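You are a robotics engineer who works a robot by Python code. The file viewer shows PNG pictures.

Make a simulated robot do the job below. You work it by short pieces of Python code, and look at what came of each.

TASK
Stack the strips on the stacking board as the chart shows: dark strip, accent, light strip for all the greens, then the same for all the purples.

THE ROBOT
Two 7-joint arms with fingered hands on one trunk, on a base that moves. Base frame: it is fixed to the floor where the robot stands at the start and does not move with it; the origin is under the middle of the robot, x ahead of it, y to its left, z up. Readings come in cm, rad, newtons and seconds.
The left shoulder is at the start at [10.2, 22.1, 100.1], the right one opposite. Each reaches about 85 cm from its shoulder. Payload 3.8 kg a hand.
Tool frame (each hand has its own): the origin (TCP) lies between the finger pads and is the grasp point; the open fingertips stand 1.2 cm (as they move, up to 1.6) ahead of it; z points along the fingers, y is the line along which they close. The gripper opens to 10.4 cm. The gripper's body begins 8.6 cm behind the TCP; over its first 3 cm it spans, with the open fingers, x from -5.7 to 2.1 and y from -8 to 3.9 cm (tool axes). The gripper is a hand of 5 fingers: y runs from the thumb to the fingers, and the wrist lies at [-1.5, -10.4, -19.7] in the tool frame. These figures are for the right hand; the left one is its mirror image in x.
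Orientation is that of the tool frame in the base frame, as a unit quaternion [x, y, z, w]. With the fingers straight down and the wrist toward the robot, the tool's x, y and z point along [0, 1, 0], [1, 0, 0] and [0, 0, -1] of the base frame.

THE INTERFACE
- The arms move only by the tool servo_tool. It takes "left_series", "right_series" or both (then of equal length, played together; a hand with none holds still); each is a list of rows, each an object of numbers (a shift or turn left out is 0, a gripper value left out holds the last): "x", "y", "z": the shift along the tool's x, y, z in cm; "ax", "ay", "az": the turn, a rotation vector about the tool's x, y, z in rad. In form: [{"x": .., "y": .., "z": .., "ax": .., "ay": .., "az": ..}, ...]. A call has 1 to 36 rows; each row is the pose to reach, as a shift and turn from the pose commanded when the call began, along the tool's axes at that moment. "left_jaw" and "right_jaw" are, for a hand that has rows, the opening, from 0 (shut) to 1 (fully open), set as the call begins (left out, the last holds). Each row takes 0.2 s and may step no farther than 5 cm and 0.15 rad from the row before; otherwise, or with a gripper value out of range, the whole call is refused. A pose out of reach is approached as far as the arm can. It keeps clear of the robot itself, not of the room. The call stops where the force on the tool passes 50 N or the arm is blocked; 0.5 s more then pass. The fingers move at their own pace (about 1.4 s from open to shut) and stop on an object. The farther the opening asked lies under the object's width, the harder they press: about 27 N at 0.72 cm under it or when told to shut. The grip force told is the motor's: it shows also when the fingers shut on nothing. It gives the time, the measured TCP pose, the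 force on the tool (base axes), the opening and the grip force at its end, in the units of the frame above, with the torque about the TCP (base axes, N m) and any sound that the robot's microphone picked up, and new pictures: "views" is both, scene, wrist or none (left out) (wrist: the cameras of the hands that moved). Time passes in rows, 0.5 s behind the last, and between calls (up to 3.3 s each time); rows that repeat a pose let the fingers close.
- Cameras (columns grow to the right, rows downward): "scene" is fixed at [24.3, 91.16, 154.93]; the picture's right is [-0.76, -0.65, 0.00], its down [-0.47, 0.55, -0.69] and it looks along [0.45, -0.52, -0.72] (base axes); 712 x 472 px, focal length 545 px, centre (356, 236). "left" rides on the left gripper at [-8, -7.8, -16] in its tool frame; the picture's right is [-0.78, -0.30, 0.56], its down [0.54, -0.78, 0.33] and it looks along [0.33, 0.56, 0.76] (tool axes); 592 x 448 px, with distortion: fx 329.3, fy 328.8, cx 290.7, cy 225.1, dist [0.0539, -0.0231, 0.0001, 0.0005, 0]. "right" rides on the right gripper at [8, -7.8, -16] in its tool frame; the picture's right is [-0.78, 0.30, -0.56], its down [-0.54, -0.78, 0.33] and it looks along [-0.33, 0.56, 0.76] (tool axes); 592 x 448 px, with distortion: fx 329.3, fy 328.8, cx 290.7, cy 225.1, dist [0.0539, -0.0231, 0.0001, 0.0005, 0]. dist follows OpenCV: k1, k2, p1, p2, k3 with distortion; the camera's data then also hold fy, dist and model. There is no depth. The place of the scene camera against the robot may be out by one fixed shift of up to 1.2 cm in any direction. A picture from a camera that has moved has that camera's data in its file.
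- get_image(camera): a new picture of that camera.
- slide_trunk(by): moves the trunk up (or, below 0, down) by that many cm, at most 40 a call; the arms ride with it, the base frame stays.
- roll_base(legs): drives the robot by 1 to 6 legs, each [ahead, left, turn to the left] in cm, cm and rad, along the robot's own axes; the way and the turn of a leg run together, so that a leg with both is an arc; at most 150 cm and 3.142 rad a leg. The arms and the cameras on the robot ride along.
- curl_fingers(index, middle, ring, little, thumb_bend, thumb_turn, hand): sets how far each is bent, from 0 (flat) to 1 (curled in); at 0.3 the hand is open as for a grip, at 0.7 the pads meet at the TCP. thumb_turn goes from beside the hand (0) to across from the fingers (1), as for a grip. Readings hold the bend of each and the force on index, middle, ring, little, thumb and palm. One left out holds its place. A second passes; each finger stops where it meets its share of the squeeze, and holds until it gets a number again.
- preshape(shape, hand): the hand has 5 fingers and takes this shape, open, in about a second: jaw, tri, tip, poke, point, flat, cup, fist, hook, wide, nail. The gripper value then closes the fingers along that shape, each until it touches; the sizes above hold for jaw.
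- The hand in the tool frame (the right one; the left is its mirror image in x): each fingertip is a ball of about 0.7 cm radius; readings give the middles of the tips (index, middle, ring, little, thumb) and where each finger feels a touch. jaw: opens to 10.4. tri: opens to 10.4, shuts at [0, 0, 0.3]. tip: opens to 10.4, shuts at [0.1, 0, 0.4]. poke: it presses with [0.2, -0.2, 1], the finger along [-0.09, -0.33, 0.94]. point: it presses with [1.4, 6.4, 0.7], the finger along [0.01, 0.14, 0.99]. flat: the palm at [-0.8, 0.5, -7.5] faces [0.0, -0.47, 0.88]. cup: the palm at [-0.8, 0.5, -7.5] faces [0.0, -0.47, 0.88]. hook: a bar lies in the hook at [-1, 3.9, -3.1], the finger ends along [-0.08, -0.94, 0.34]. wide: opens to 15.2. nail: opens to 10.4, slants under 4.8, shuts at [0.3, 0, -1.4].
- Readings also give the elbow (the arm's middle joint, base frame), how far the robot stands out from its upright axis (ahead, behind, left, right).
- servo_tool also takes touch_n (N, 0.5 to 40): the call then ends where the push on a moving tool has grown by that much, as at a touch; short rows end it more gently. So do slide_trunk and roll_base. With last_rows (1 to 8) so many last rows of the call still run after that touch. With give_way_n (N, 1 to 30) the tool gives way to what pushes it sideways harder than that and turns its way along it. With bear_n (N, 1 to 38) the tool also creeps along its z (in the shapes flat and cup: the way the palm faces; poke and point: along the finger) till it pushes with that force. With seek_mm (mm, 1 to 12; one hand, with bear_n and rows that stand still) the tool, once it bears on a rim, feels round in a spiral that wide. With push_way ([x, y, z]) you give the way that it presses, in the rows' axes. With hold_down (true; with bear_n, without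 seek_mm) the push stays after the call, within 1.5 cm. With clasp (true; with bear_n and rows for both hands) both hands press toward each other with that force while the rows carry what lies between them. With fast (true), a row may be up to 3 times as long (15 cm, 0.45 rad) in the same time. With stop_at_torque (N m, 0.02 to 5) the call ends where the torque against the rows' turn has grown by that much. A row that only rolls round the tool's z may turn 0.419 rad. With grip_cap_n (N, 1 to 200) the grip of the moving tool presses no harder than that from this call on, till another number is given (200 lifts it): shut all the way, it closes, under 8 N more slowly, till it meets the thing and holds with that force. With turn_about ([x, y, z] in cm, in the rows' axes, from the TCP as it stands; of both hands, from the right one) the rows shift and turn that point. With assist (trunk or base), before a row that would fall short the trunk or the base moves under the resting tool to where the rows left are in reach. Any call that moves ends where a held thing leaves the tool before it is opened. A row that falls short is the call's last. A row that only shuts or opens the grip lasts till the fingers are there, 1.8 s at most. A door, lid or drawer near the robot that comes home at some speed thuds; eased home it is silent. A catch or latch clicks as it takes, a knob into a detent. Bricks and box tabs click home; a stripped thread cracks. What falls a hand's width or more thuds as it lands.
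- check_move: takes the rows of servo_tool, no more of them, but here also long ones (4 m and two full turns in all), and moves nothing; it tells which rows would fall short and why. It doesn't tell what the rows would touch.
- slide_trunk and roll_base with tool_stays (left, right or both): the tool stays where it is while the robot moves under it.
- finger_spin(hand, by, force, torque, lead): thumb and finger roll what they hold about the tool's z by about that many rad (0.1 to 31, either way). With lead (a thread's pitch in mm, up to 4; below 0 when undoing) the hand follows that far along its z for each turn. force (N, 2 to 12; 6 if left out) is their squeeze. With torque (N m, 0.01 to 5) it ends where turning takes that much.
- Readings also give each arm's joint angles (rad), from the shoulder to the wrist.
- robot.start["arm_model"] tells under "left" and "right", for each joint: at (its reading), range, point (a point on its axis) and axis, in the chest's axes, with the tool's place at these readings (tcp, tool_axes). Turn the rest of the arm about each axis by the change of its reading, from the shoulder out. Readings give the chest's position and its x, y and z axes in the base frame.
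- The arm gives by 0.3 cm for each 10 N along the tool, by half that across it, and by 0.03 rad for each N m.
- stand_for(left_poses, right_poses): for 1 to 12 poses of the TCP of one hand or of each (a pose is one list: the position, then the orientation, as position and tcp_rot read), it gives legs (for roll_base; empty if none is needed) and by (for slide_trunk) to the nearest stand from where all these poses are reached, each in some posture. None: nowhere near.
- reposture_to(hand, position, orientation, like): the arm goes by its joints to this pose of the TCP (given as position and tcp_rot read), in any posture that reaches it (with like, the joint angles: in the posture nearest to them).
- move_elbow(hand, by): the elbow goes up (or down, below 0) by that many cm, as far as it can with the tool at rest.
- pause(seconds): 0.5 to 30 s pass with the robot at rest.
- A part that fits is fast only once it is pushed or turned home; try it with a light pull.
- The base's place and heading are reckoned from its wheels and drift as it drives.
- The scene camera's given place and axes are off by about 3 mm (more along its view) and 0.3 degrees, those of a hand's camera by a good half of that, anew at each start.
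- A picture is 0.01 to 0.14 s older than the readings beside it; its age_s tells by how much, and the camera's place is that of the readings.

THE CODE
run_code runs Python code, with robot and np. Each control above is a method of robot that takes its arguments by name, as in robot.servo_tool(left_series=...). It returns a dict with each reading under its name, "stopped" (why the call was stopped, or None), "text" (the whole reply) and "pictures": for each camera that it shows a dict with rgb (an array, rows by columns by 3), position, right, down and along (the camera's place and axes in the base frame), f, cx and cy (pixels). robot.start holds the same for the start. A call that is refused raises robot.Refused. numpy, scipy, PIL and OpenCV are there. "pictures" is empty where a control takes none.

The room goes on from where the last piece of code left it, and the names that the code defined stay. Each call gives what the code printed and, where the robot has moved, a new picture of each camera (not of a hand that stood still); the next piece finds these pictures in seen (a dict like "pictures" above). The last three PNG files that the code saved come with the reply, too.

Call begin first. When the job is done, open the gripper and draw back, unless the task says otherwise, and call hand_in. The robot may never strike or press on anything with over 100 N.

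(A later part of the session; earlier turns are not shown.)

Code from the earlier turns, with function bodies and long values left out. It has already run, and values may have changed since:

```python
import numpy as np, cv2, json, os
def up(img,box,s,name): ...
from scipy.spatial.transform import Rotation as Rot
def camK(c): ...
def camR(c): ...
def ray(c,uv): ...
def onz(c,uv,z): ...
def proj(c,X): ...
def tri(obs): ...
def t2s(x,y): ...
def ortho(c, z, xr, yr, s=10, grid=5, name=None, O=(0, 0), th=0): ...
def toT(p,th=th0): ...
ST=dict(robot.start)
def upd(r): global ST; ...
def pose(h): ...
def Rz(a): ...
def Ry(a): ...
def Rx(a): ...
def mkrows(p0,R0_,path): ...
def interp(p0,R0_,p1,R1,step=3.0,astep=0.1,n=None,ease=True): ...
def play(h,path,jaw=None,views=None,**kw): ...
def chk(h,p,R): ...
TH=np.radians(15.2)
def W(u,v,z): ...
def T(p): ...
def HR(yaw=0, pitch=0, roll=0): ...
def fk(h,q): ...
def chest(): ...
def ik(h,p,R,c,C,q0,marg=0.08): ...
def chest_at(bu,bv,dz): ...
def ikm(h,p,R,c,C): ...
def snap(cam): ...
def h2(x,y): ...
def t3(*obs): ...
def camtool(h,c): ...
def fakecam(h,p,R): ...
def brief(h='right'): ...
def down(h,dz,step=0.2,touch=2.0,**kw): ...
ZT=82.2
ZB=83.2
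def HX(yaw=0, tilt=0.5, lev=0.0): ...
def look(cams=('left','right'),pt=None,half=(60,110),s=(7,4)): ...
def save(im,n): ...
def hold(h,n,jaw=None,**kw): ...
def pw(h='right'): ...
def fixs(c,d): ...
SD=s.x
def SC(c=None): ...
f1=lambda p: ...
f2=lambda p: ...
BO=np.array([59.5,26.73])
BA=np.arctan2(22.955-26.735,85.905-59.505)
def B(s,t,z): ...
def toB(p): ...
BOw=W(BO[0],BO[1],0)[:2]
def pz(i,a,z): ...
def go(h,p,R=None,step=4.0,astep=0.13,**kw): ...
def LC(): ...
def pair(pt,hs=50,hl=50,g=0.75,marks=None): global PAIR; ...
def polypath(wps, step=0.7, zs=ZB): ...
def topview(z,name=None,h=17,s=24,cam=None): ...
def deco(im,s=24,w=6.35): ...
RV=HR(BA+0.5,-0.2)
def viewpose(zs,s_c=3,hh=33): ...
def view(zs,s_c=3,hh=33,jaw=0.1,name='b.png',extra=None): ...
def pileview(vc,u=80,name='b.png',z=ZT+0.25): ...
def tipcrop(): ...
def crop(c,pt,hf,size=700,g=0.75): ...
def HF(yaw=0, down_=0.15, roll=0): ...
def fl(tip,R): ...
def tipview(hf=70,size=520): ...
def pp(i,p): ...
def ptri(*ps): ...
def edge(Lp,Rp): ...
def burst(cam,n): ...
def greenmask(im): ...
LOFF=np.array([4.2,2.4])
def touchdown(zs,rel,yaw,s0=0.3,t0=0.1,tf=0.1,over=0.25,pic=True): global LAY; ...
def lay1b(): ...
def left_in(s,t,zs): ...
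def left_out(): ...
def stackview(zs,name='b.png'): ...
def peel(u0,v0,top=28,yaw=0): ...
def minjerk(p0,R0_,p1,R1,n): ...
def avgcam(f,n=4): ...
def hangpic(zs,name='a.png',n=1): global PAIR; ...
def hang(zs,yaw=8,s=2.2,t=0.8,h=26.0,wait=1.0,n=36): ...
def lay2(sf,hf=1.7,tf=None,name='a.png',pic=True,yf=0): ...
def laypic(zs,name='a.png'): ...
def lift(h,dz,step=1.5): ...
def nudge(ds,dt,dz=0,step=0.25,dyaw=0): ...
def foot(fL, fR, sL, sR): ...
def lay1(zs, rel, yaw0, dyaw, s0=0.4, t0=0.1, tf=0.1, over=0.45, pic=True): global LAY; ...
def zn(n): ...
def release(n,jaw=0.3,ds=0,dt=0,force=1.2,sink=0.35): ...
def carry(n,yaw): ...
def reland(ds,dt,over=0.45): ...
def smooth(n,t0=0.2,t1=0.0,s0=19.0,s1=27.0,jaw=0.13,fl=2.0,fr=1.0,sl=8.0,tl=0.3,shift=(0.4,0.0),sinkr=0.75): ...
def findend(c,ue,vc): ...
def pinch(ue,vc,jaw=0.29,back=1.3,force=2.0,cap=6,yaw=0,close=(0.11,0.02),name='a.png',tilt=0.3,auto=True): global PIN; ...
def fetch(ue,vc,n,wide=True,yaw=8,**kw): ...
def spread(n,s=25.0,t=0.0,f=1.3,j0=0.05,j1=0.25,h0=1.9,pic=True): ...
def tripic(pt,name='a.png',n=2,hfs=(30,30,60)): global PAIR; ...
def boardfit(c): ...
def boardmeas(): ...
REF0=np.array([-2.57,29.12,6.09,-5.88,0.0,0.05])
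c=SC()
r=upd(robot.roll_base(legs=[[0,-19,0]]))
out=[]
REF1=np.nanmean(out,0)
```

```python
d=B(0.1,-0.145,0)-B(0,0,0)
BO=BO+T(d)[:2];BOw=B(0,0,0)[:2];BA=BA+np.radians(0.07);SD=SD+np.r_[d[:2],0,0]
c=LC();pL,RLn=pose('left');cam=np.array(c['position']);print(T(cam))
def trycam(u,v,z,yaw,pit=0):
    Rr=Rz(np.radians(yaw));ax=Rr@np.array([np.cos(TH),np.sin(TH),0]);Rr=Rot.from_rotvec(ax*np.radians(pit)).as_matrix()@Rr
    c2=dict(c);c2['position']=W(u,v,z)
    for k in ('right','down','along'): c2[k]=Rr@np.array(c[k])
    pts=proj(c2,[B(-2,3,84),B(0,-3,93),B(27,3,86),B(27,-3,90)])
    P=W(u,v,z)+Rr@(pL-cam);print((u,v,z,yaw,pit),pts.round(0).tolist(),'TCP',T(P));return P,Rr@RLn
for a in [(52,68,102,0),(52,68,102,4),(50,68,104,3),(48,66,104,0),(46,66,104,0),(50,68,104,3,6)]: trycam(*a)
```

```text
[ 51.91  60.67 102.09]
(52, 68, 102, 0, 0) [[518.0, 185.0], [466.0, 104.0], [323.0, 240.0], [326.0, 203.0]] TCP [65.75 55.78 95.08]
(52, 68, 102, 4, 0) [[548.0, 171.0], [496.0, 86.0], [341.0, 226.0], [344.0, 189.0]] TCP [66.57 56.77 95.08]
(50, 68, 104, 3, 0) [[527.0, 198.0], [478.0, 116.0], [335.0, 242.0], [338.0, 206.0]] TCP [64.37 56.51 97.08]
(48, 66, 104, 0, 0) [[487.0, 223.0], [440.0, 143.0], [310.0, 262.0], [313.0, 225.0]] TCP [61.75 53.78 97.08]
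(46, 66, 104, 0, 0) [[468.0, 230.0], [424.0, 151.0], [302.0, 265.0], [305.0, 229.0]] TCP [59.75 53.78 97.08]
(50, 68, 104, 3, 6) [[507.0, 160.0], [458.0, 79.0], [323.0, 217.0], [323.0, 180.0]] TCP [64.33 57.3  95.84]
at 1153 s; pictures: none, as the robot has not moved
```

```python
PL,RL=trycam(52,68,103,4.5)
go('left',PL,RL)
R=HX(0,0.35,0.025)
go('right',W(80,2,100),R,jaw=0.3);upd(robot.pause(seconds=0.5))
c=snap('right');im=ortho(c,ZT+0.4,(56,92),(-16,14),22,grid=2,th=TH);im=(255*(im/255.)**0.7).astype(np.uint8)
im2=ortho(SC(),ZT+0.4,(56,92),(-16,14),22,grid=2,th=TH)
save(np.hstack([im,im2]),'b.png');print(T(ST['right_elbow']),T(ST['left_elbow']),ST['left_joint angles'])
```

```text
(52, 68, 103, 4.5, 0) [[557.0, 178.0], [504.0, 91.0], [347.0, 229.0], [350.0, 192.0]] TCP [66.66 56.89 96.08]
[ 47.42 -22.86 106.99] [ 26.33  72.37 109.79] [2.239, 1.855, -2.269, 1.751, 2.826, -1.122, -1.658]
at 1158 s; pictures: scene, right, left, b.png
```

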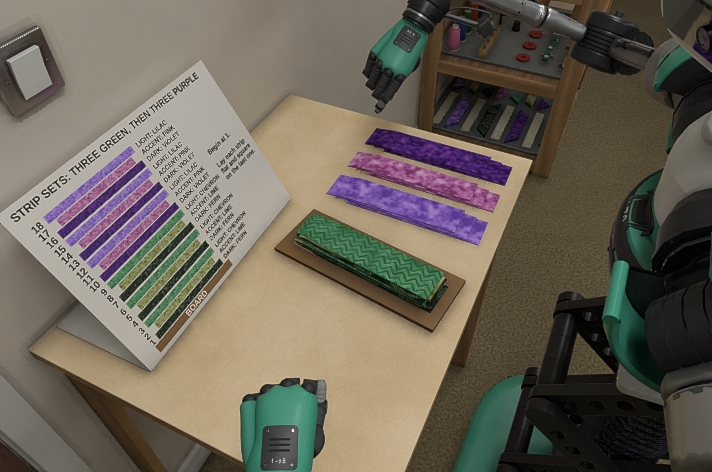

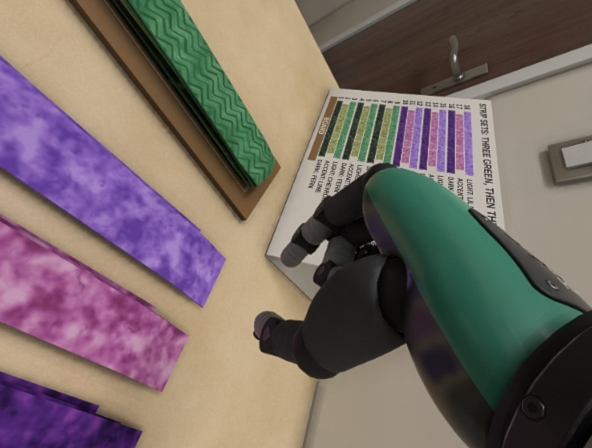

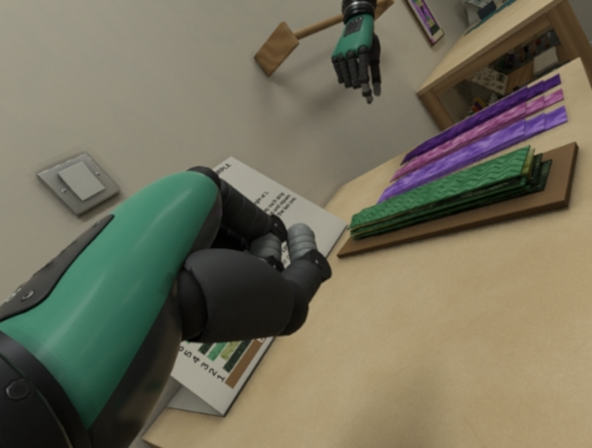

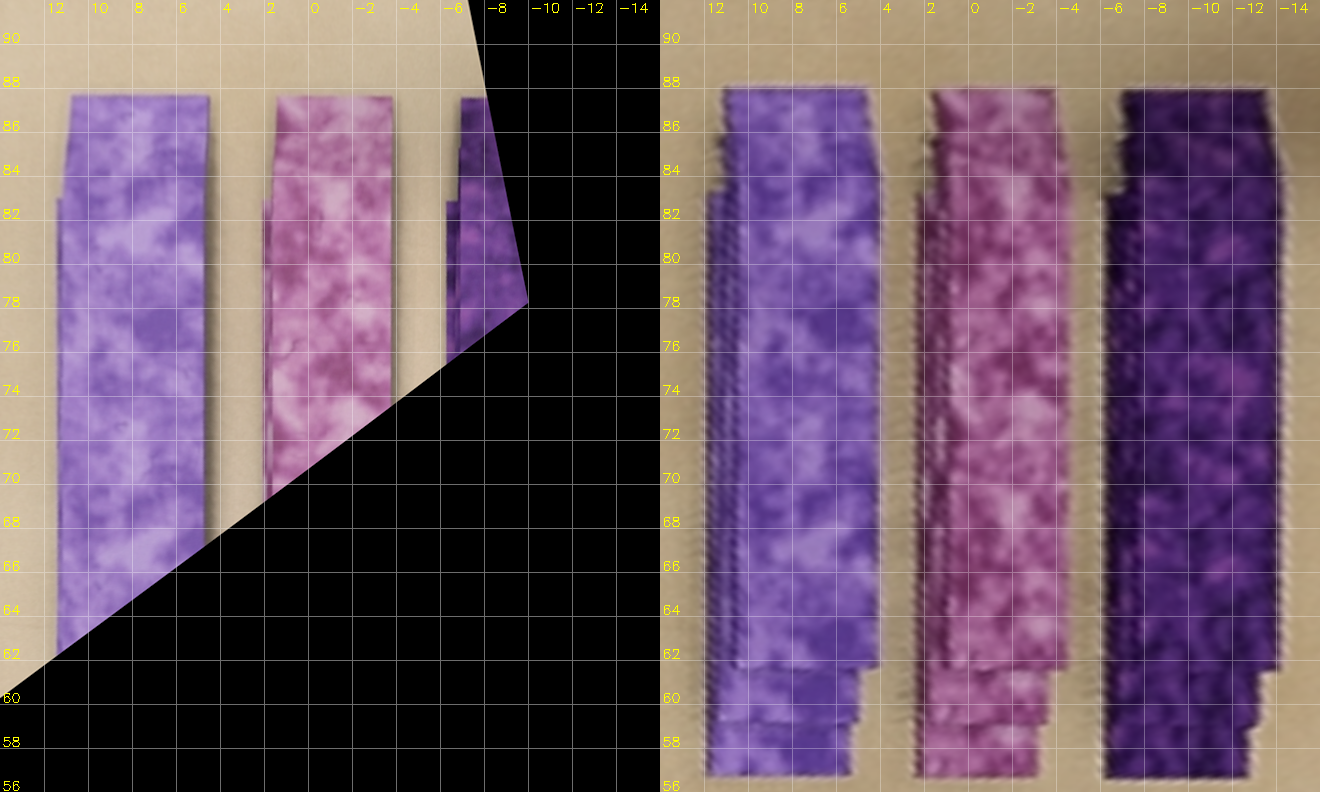

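```python
ok=pinch(87.9,-10.1,jaw=0.29,back=1.35,force=2.3,close=(0.02,),name='c.png');print(ok,T(ST['right_elbow']),ST['right_joint angles'])
```

```text
end 87.8 -10.22 width 6.45
STOPPED: stopped in row 12 (right hand): the force on the tool changed by as much as was asked; the commanded pose now lies on the row's line, as far along as the tool got
right pos [ 86.67 -10.07  83.39] F [-0.4, 0.9, 3.1] w 0.06 gf 2.9 ff [0.1, 0.0, 0.0, 0.0, 0.0, 0.1] tips [0.21, 0.49, 0.4] [0.0, -1.04, 0.28] t 1167.8
right pos [ 85.52 -10.26  87.91] F [-0.3, 0.5, -0.1] w 0.04 gf 0.7 ff [0.0, 0.1, 0.2, 0.0, 0.0, 0.0] tips [0.06, 0.42, 0.43] [0.0, -1.04, 0.28] t 1170.0
True [ 43.88 -24.   103.16] [0.923, 0.981, -0.665, 1.368, 1.78, -1.119, -1.723]
at 1170 s; pictures: scene, right, c.png
```

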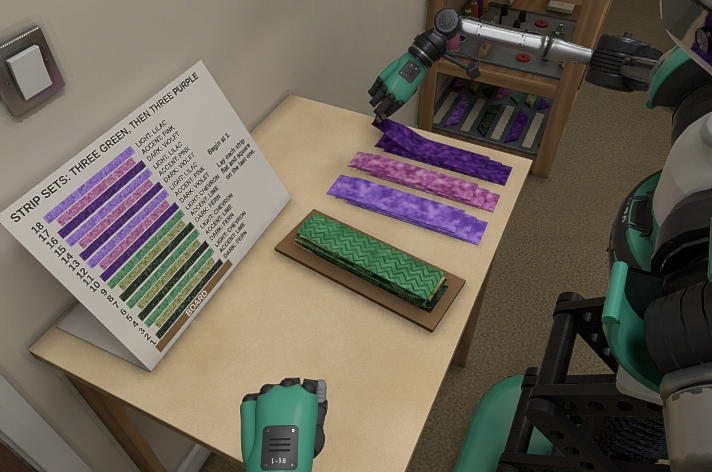

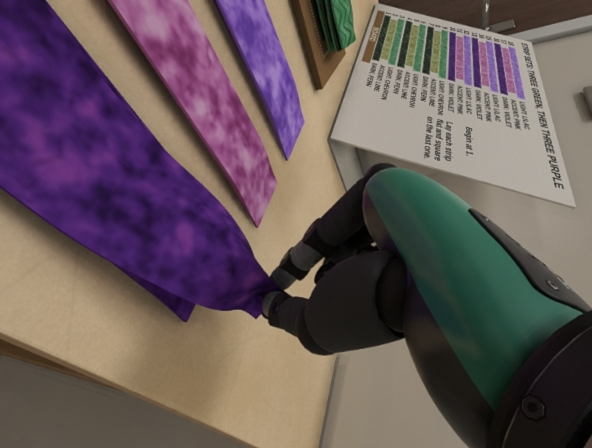

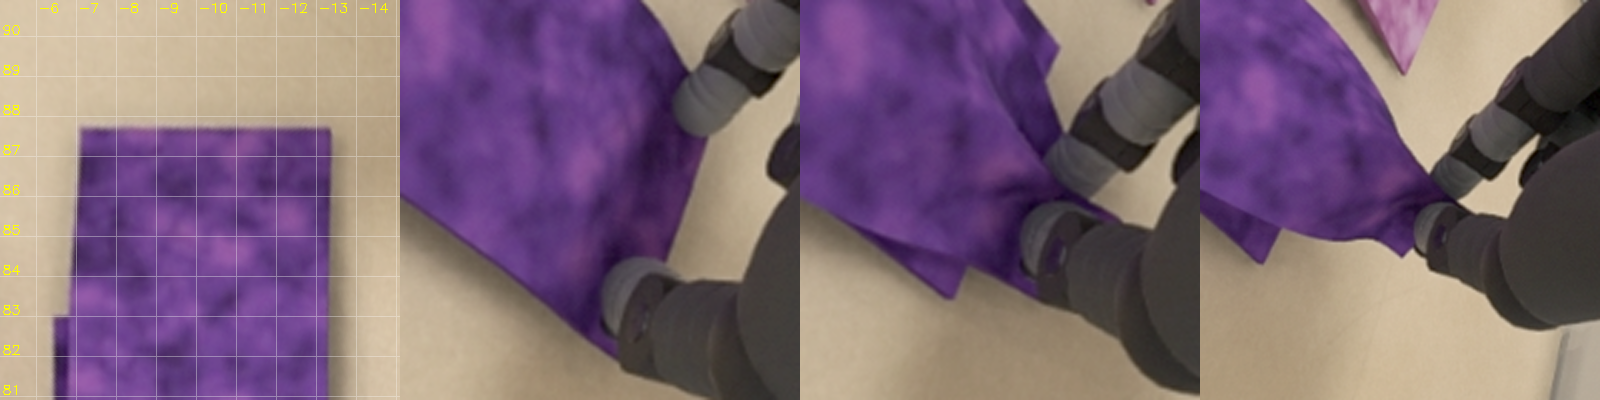

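```python
carry(9,15);print(T(ST['right_elbow']),ST['right_joint angles'])
```

```text
right pos [ 85.49 -10.26  87.87] F [0.3, 0.0, -0.3] w 0.04 gf 3.9 ff [0.1, 0.0, 0.1, 0.0, 0.0, 0.1] tips [0.06, 0.42, 0.43] [0.0, -1.02, 0.41] t 1171.0
right pos [ 65.88 -10.01 110.48] F [0.0, 0.5, -0.4] w 0.04 gf 4.1 ff [0.0, 0.1, 0.0, 0.1, 0.0, 0.1] tips [0.06, 0.42, 0.43] [0.0, -1.02, 0.41] t 1177.8
TCP [  2.44   0.96 112.14]
[ 44.8  -15.49 134.24] [-0.456, 2.512, 1.176, 2.189, 2.108, -0.574, -0.415]
at 1190 s; pictures: scene, right, a.png
```

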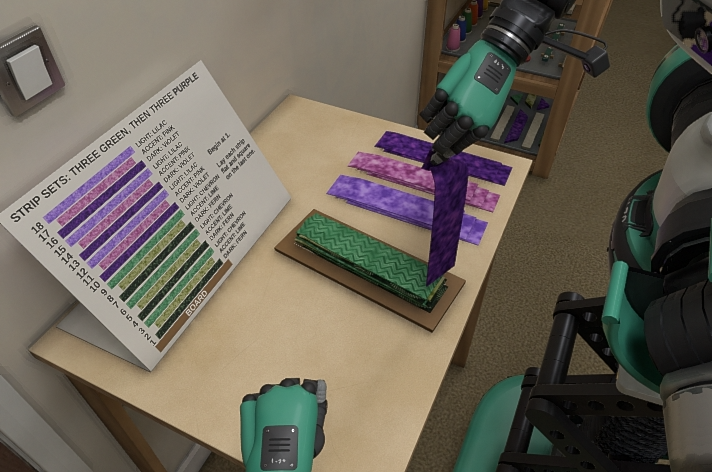

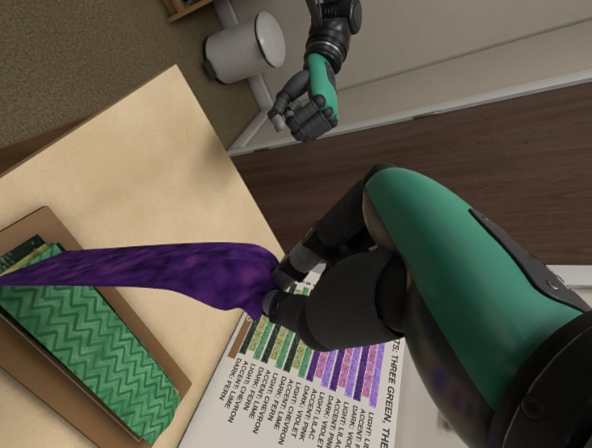

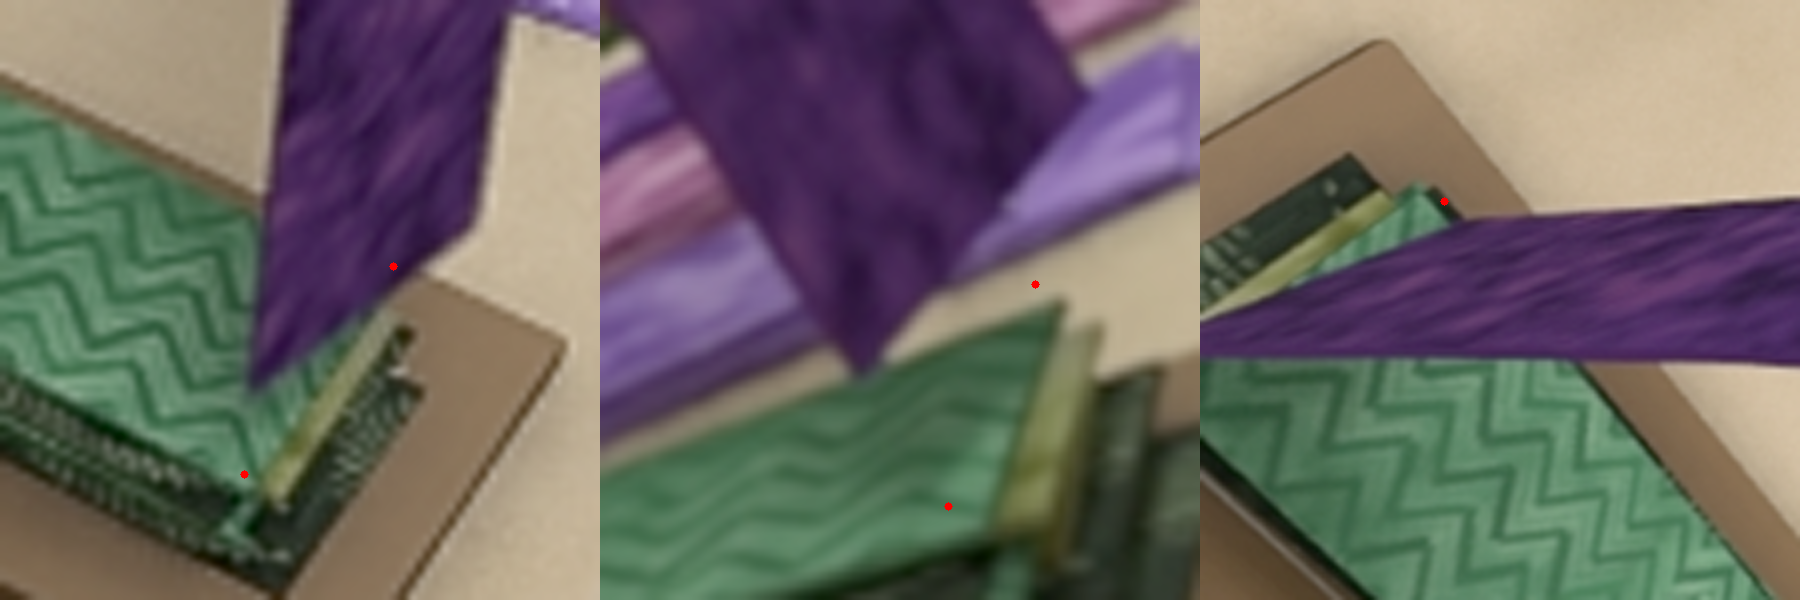

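```python
def cornercheck(name='c.png'):
    rows=[]
    for c in (avgcam(SC,3),avgcam(LC,3)):
        ims=[]
        for P in [B(-2.57,6.09,ZB),B(-2.57,-5.88,ZB),B(29.12,6.09,ZB)]:
            uv=proj(c,P)[0];M=np.array([[12,0,180-12*uv[0]],[0,12,180-12*uv[1]]],float)
            im=cv2.warpAffine(c['rgb'],M,(360,360),flags=cv2.INTER_CUBIC);im=(255*(im/255.)**0.7).astype(np.uint8)
            cv2.circle(im,(180,180),3,(255,0,0),-1);ims.append(im)
        rows.append(np.hstack(ims))
    save(np.vstack(rows),name)
cornercheck()
```

```text
at 1190 s; pictures: c.png
```

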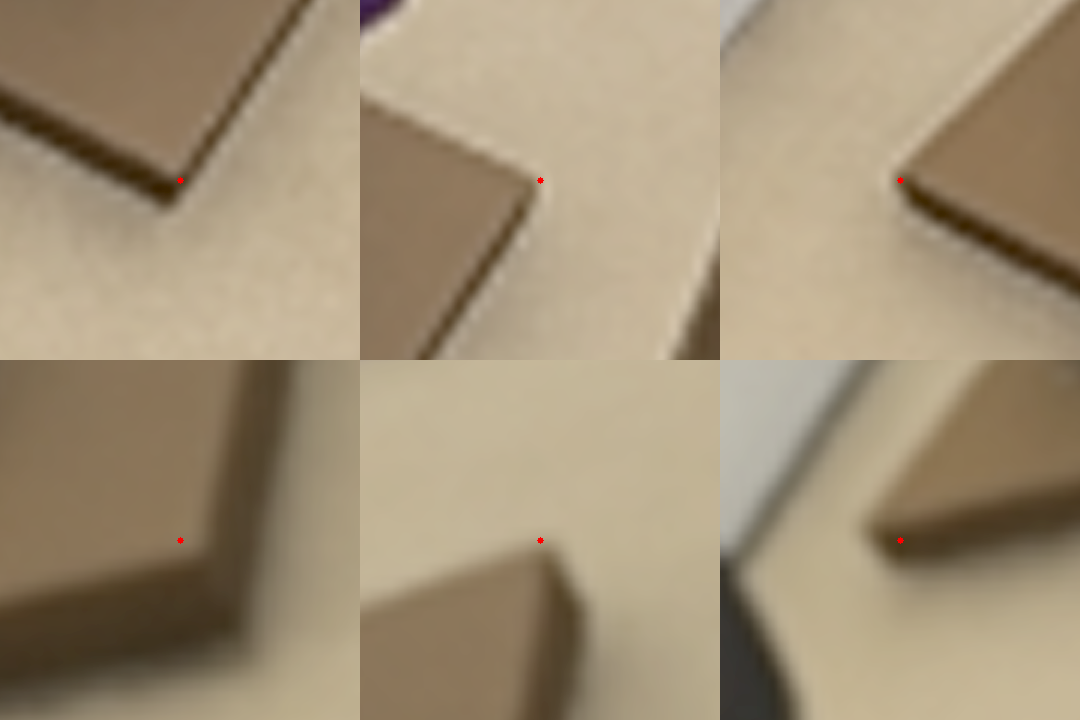

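```python
LOFF=LOFF+np.array([1.3,0.5]);PAIR[1][0]['cx']+=1.3;PAIR[1][0]['cy']+=0.5
rel,tw,st=foot([(250,398),(866,385)],[(477,228),(1092,92)],[(250,492),(995,530)],[(400,281),(1064,297)])
```

```text
foot [ 0.82  2.99 88.26] [-1.08 -2.92 88.75] res 0.1 twist 17.8 rel [ -2.57  -0.93 -23.64] | stack [ 0.41  3.17 85.74] [ 0.38 -3.06 86.03]
at 1190 s; pictures: none, as the robot has not moved
```

```python
hang(zn(9),yaw=32,s=2.6,t=1.5,h=25.6,n=20);print(T(ST['right_elbow']),ST['right_joint angles'])
```

```text
TCP [  2.71   1.48 111.71]
[ 49.07 -16.9  129.53] [-0.731, 2.459, 1.354, 2.084, 2.283, -0.723, -0.916]
at 1195 s; pictures: scene, right, a.png
```

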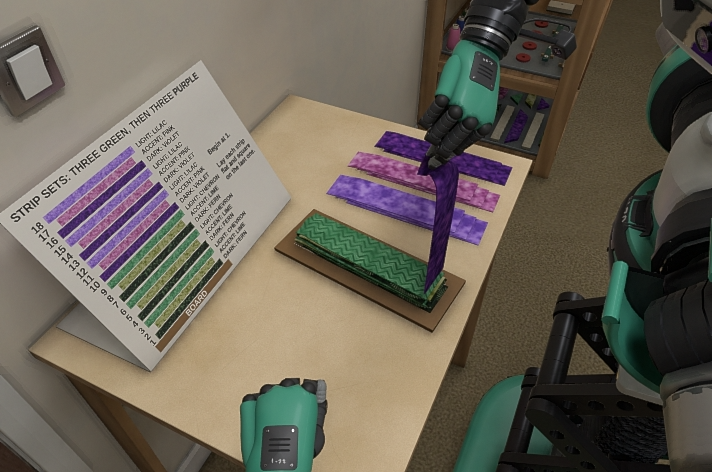

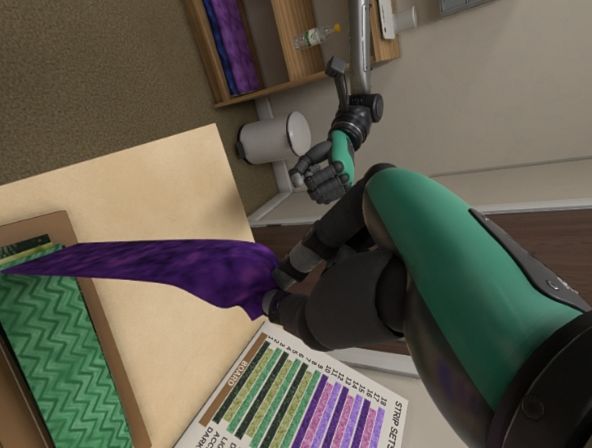

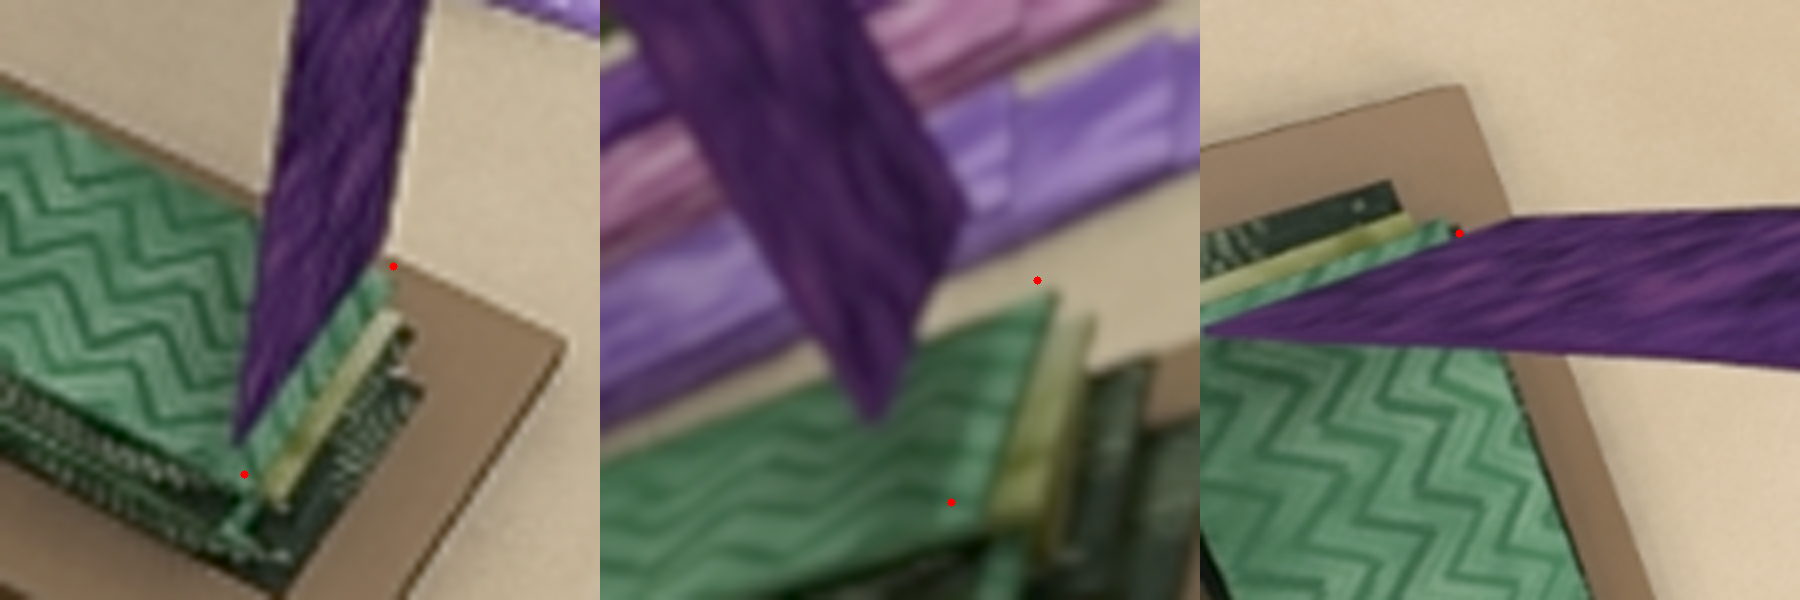

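```python
rel,tw,st=foot([(232,450),(878,435)],[(389,234),(968,205)],[(250,492),(987,524)],[(393,283),(1056,289)])
if abs(tw)<6: lay1(st[2],rel,32,tw,s0=-0.1,t0=-0.25)
print(T(ST['right_elbow']),ST['right_joint angles'])
```

```text
foot [ 0.63  3.94 87.78] [ 0.58 -2.47 87.95] res 0.3 twist 0.4 rel [ -2.1   -0.75 -23.85] | stack [ 0.43  3.15 85.71] [ 0.4  -2.9  86.09]
touch [-0.11 -0.12  0.03]
TCP [ 10.16   0.36 104.93]
[ 50.62 -17.36 127.04] [-0.834, 2.452, 1.187, 2.035, 2.11, -0.557, -0.948]
at 1208 s; pictures: scene, right, a.png
```

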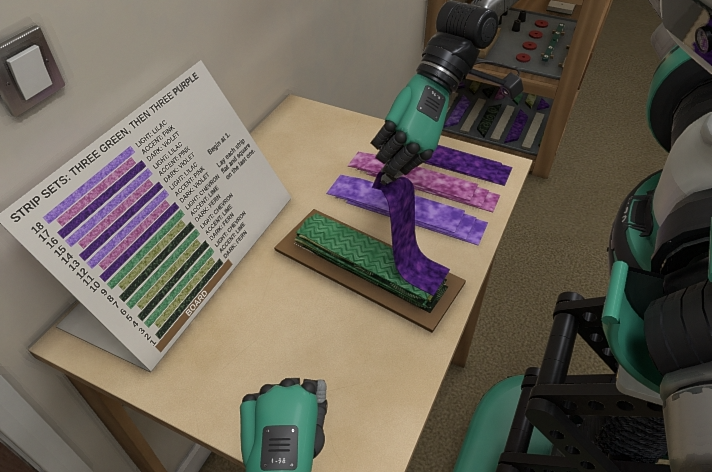

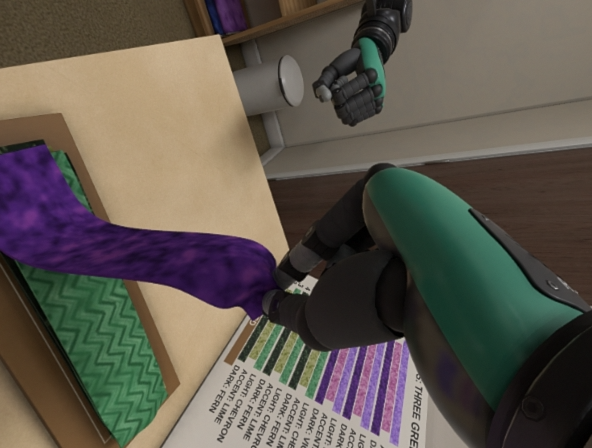

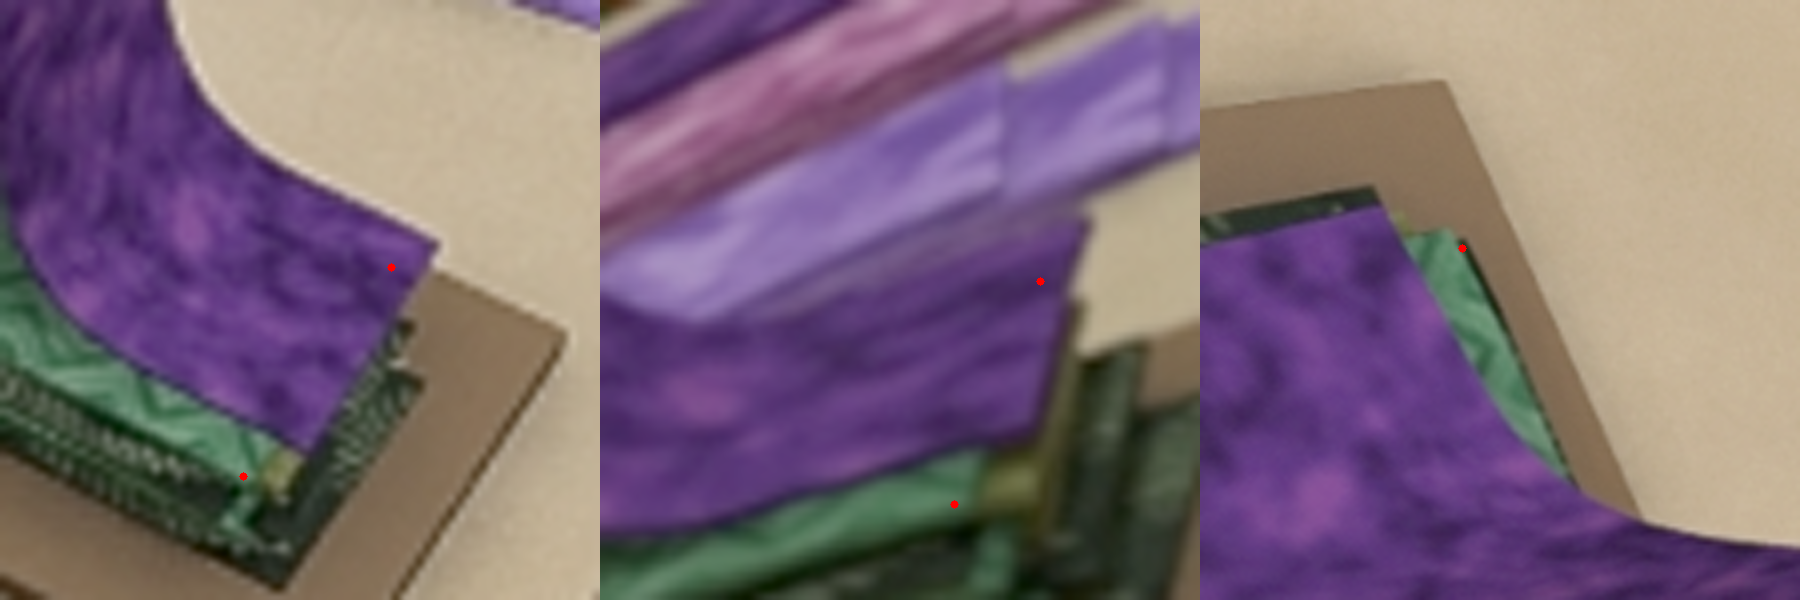

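```python
a=ptri((310,452),(1034,437),None)[0];b=ptri((440,243),(1090,217),None)[0];m=(a+b)/2;print(a,b,m)
reland(0.2,0.1-m[1])
```

```text
[-0.17  1.95 85.88] [-0.02 -4.11 86.19] [-0.1  -1.08 86.04]
touch [-0.08  0.06 -0.14]
TCP [ 10.25   1.36 105.11]
at 1227 s; pictures: scene, right, a.png
```

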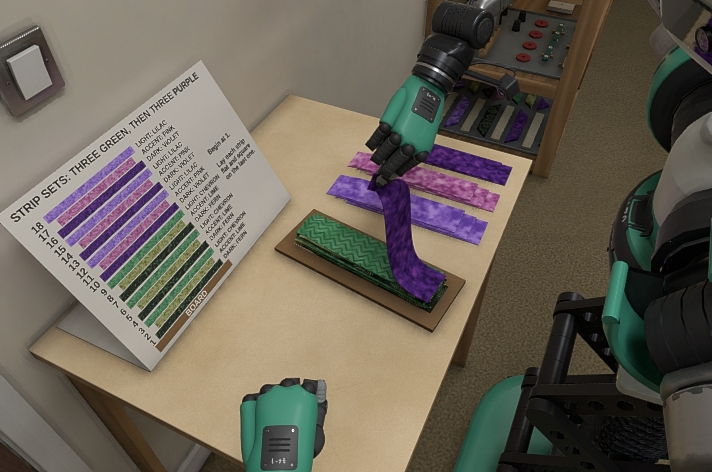

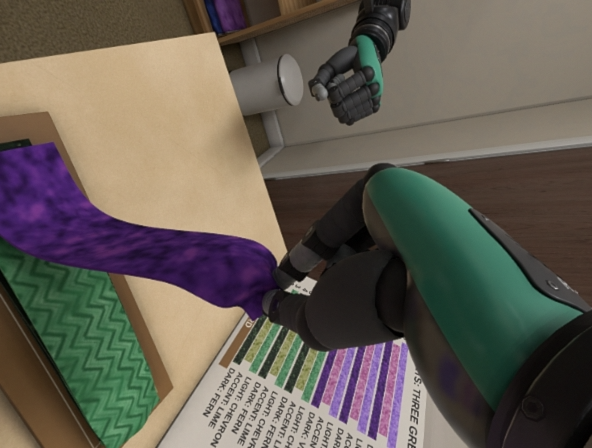

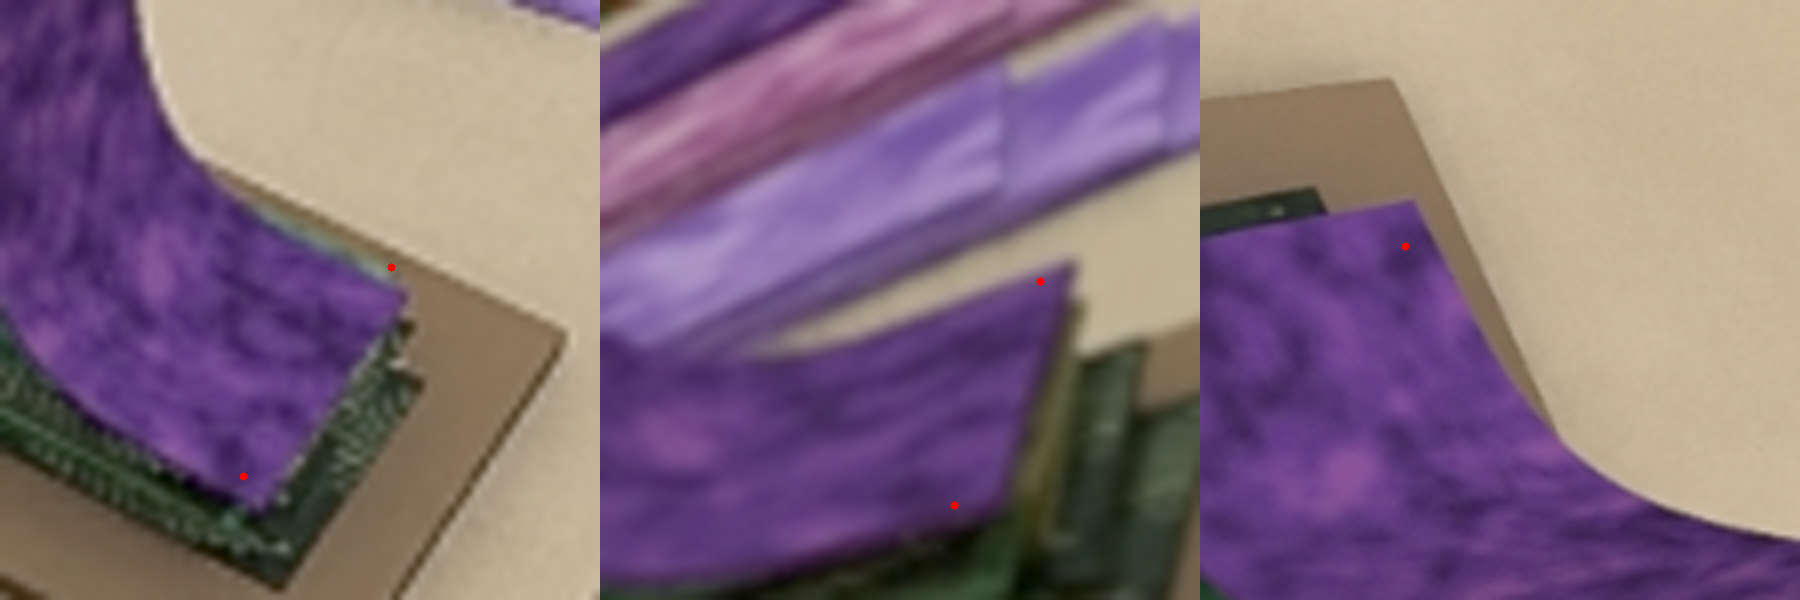

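```python
a=ptri((262,512),(1003,515),None)[0];b=ptri((408,290),(1076,258),None)[0];m=(a+b)/2;print(a,b,m)
if abs(m[1]-0.1)>0.35: reland(0.0,(0.1-m[1])*0.8)
```

```text
[-0.04  3.7  85.78] [-0.09 -2.54 86.29] [-0.07  0.58 86.03]
touch [-0.04 -0.03  0.19]
TCP [ 10.33   0.97 104.76]
at 1247 s; pictures: scene, right, a.png
```

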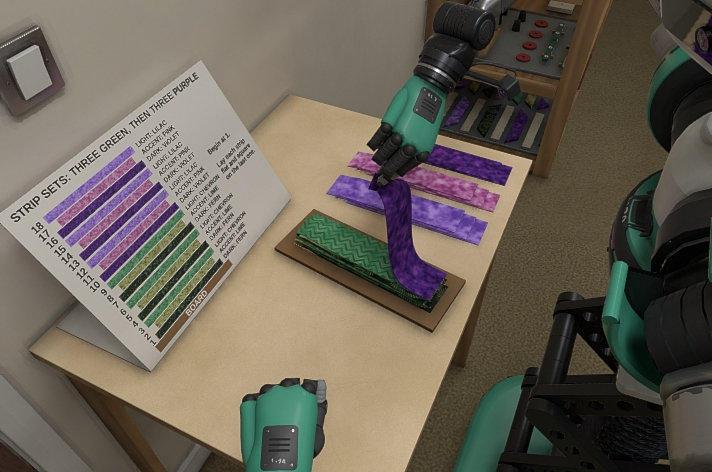

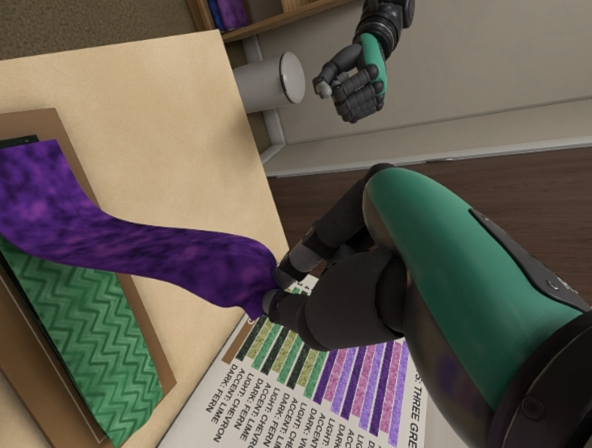

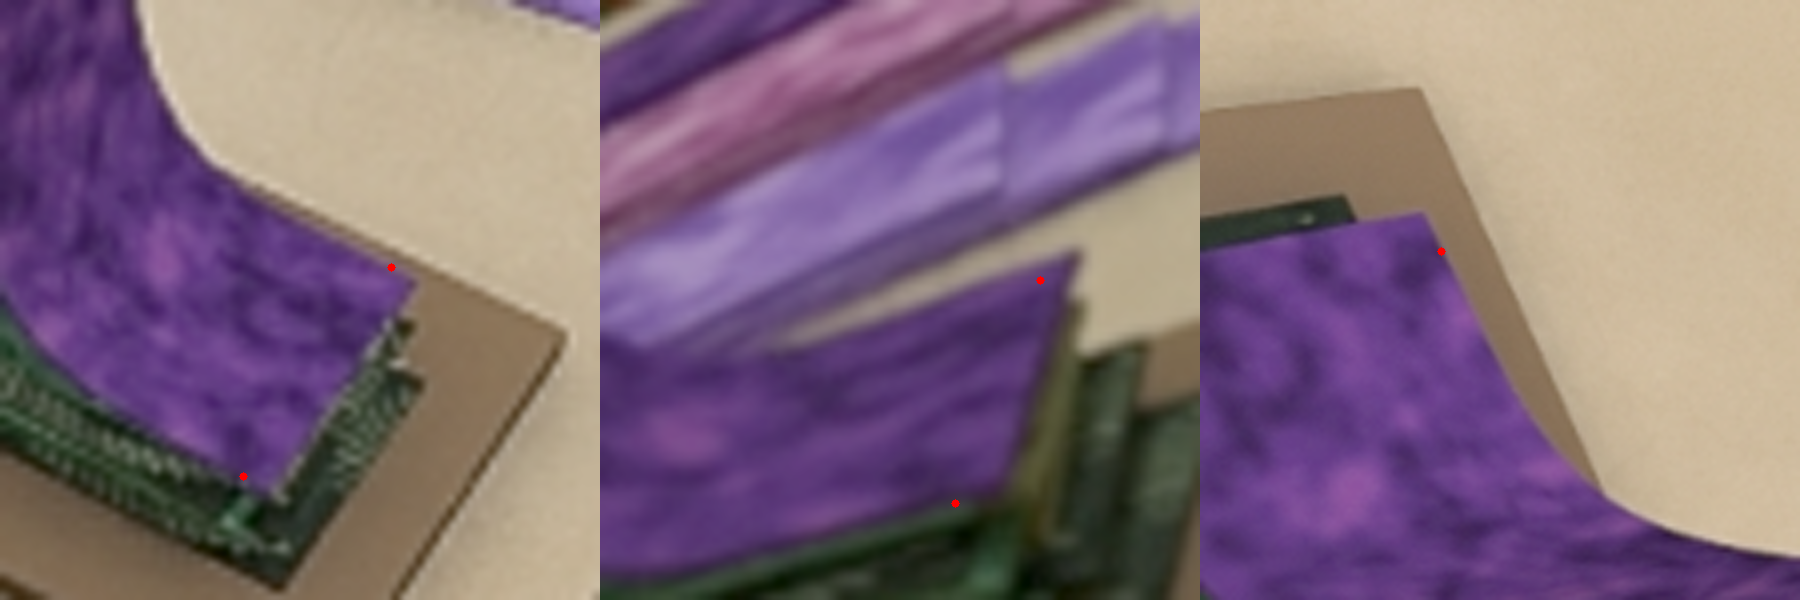

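```python
lay2(24.7,hf=2.6,tf=0.1);print(T(ST['right_elbow']),ST['right_joint angles'])
```

```text
TCP [21.76 -0.01 92.58]
[ 55.16 -14.52 119.35] [-1.14, 2.564, 1.133, 1.836, 1.161, -0.442, -0.136]
at 1252 s; pictures: scene, right, a.png
```

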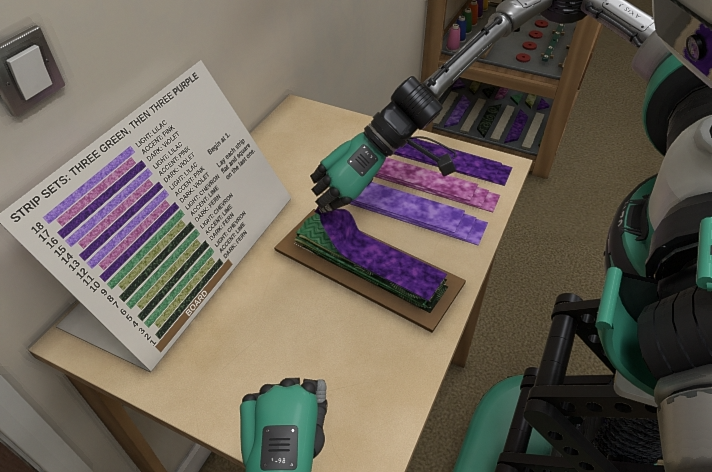

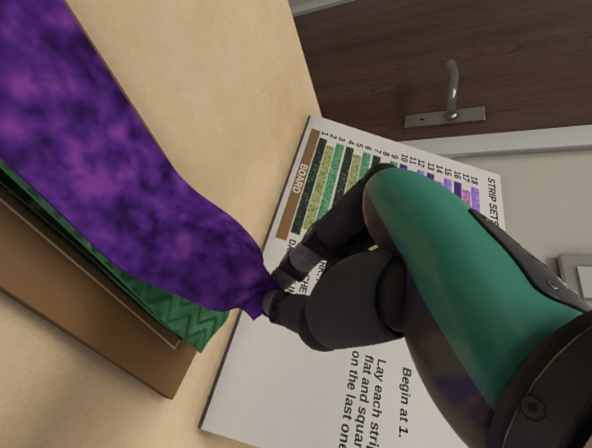

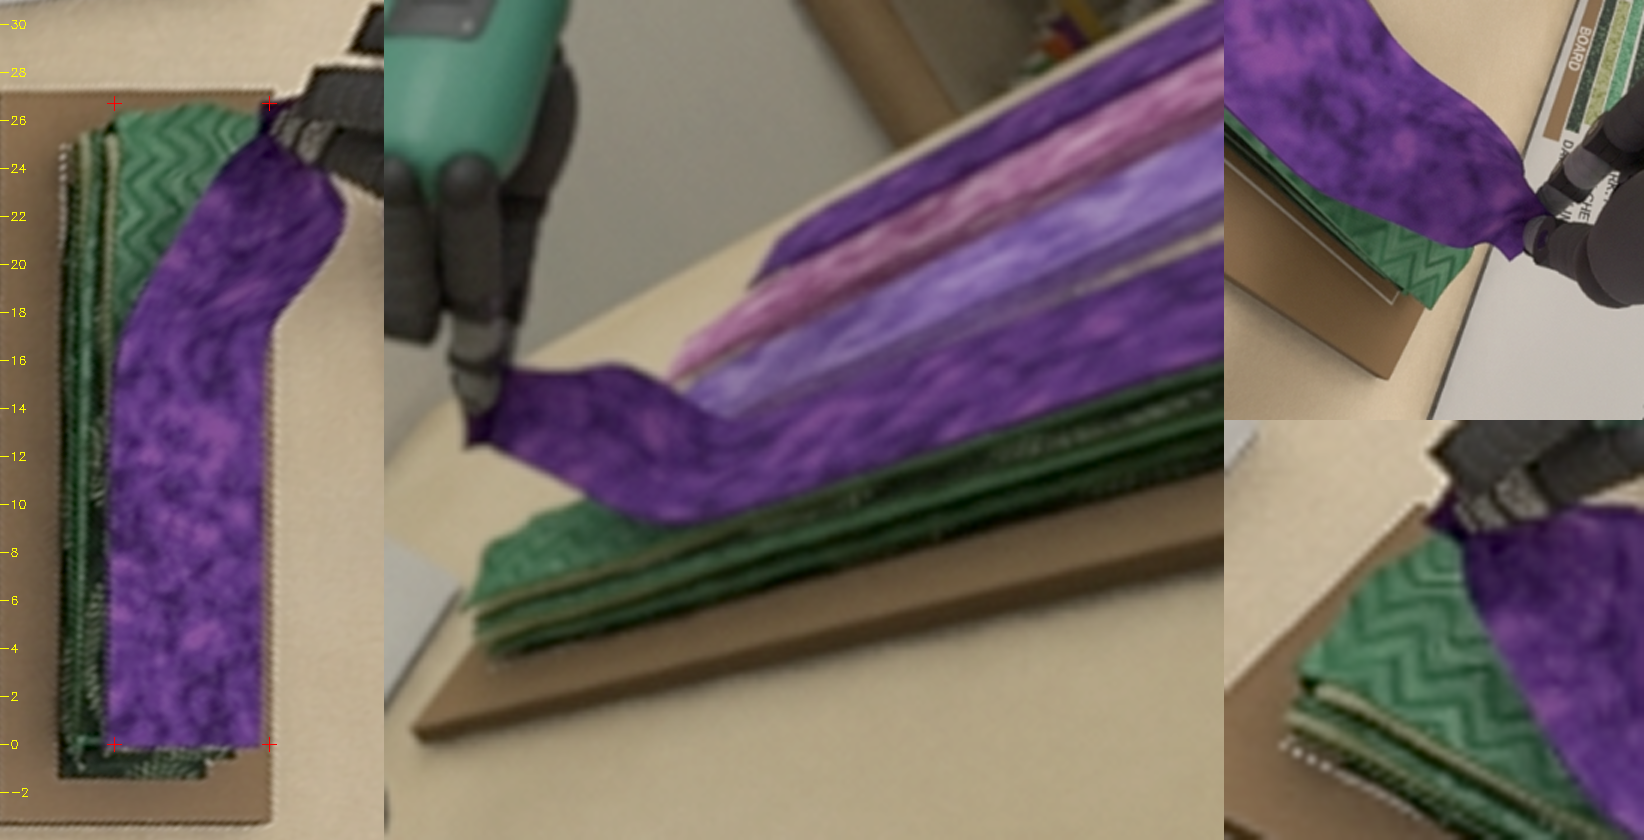

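```python
zs=LAY['zs'];print(chk('right',B(24.7,0.1,zs+0.8),HX(BA,0.33,0.025)))
```

```text
right hand would fall short: row 1 (row 1: joint 1, 2 at its end (1 is at the shoulder); short by 6.5 cm and 0.297 rad; another posture of the arm reaches the last pose; with assist the robot looks for a place from which the rows are in reach)
right fingertips at the last pose, as now bent (base frame): [[74.9, 44.9, 86.1], [74.0, 43.9, 92.0], [75.3, 43.7, 93.2], [76.3, 43.7, 94.2], [75.1, 43.5, 86.2]]
at 1252 s; pictures: scene
```

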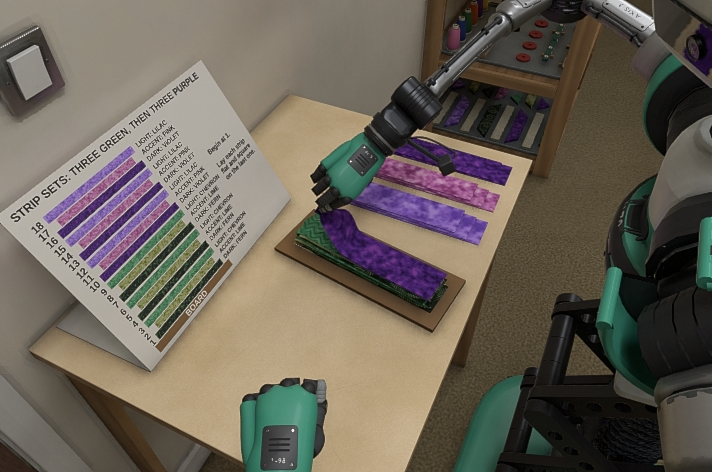

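```python
cp=np.array(ST['chest position']);CA=np.array(ST['chest axes']).T;q0=np.array(ST['right_joint angles'])
print(cp+CA@fk('right',q0)[0]-pose('right')[0])
for du,dv,dz in [(0,10,0),(0,15,0),(0,19,0),(0,22,0),(1,19,-4),(0,12,-6),(0,19,-6)]:
    c_=cp+W(du,dv,dz);o=[]
    for P,R in [(pose('right')),(B(24.7,0.1,zs+0.6),HX(BA,0.33,0.025)),(B(24.7,0.1,zs+7),HX(BA,0.33,0.025))]:
        q,e=ik('right',P,R,c_,CA,q0,marg=0.04);o.append((q[:2].round(2).tolist(),round(e,2)))
    print(du,dv,dz,o)
```

```text
[-0.02 -0.12  0.19]
0 10 0 [([-1.11, 2.28], np.float64(0.0)), ([-1.11, 2.52], np.float64(0.0)), ([-1.11, 2.44], np.float64(0.0))]
0 15 0 [([-1.11, 2.14], np.float64(0.0)), ([-1.11, 2.4], np.float64(0.0)), ([-1.11, 2.32], np.float64(0.0))]
0 19 0 [([-1.11, 2.04], np.float64(0.0)), ([-1.11, 2.32], np.float64(0.0)), ([-1.11, 2.24], np.float64(0.0))]
0 22 0 [([-1.11, 1.97], np.float64(0.0)), ([-1.11, 2.26], np.float64(0.0)), ([-1.11, 2.19], np.float64(0.0))]
1 19 -4 [([-1.11, 1.98], np.float64(0.0)), ([-1.11, 2.23], np.float64(0.0)), ([-1.11, 2.19], np.float64(0.0))]
0 12 -6 [([-1.11, 2.18], np.float64(0.0)), ([-1.11, 2.39], np.float64(0.0)), ([-1.11, 2.36], np.float64(0.0))]
0 19 -6 [([-1.11, 2.0], np.float64(0.0)), ([-1.11, 2.24], np.float64(0.0)), ([-1.11, 2.21], np.float64(0.0))]
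at 1252 s; pictures: none, as the robot has not moved
```

```python
p_before=toB(pose('right')[0])
r=upd(robot.roll_base(legs=[[0,11,0]],tool_stays='right'));print(r['stopped'],ST['robot x, y, heading'],toB(pose('right')[0])-p_before,ST['right_joint angles'])
print(chk('right',B(24.7,0.1,zs+0.6),HX(BA,0.33,0.025))[:200])
go('left',PL,RL)
cornercheck()
```

```text
None [15.86, 38.05, 0.261] [-0.02 -0.07 -0.12] [-1.042, 2.265, 0.997, 1.93, 1.515, -0.353, -0.621]
every row is in reach
right fingertips at the last pose, as now bent (base frame): [[74.9, 45.0, 86.0], [74.1, 43.9, 92.0], [75.4, 43.8, 93.2], [76.3, 43.8, 94.1], [75.2, 43.5, 86.1]]
at 1256 s; pictures: scene, c.png
```

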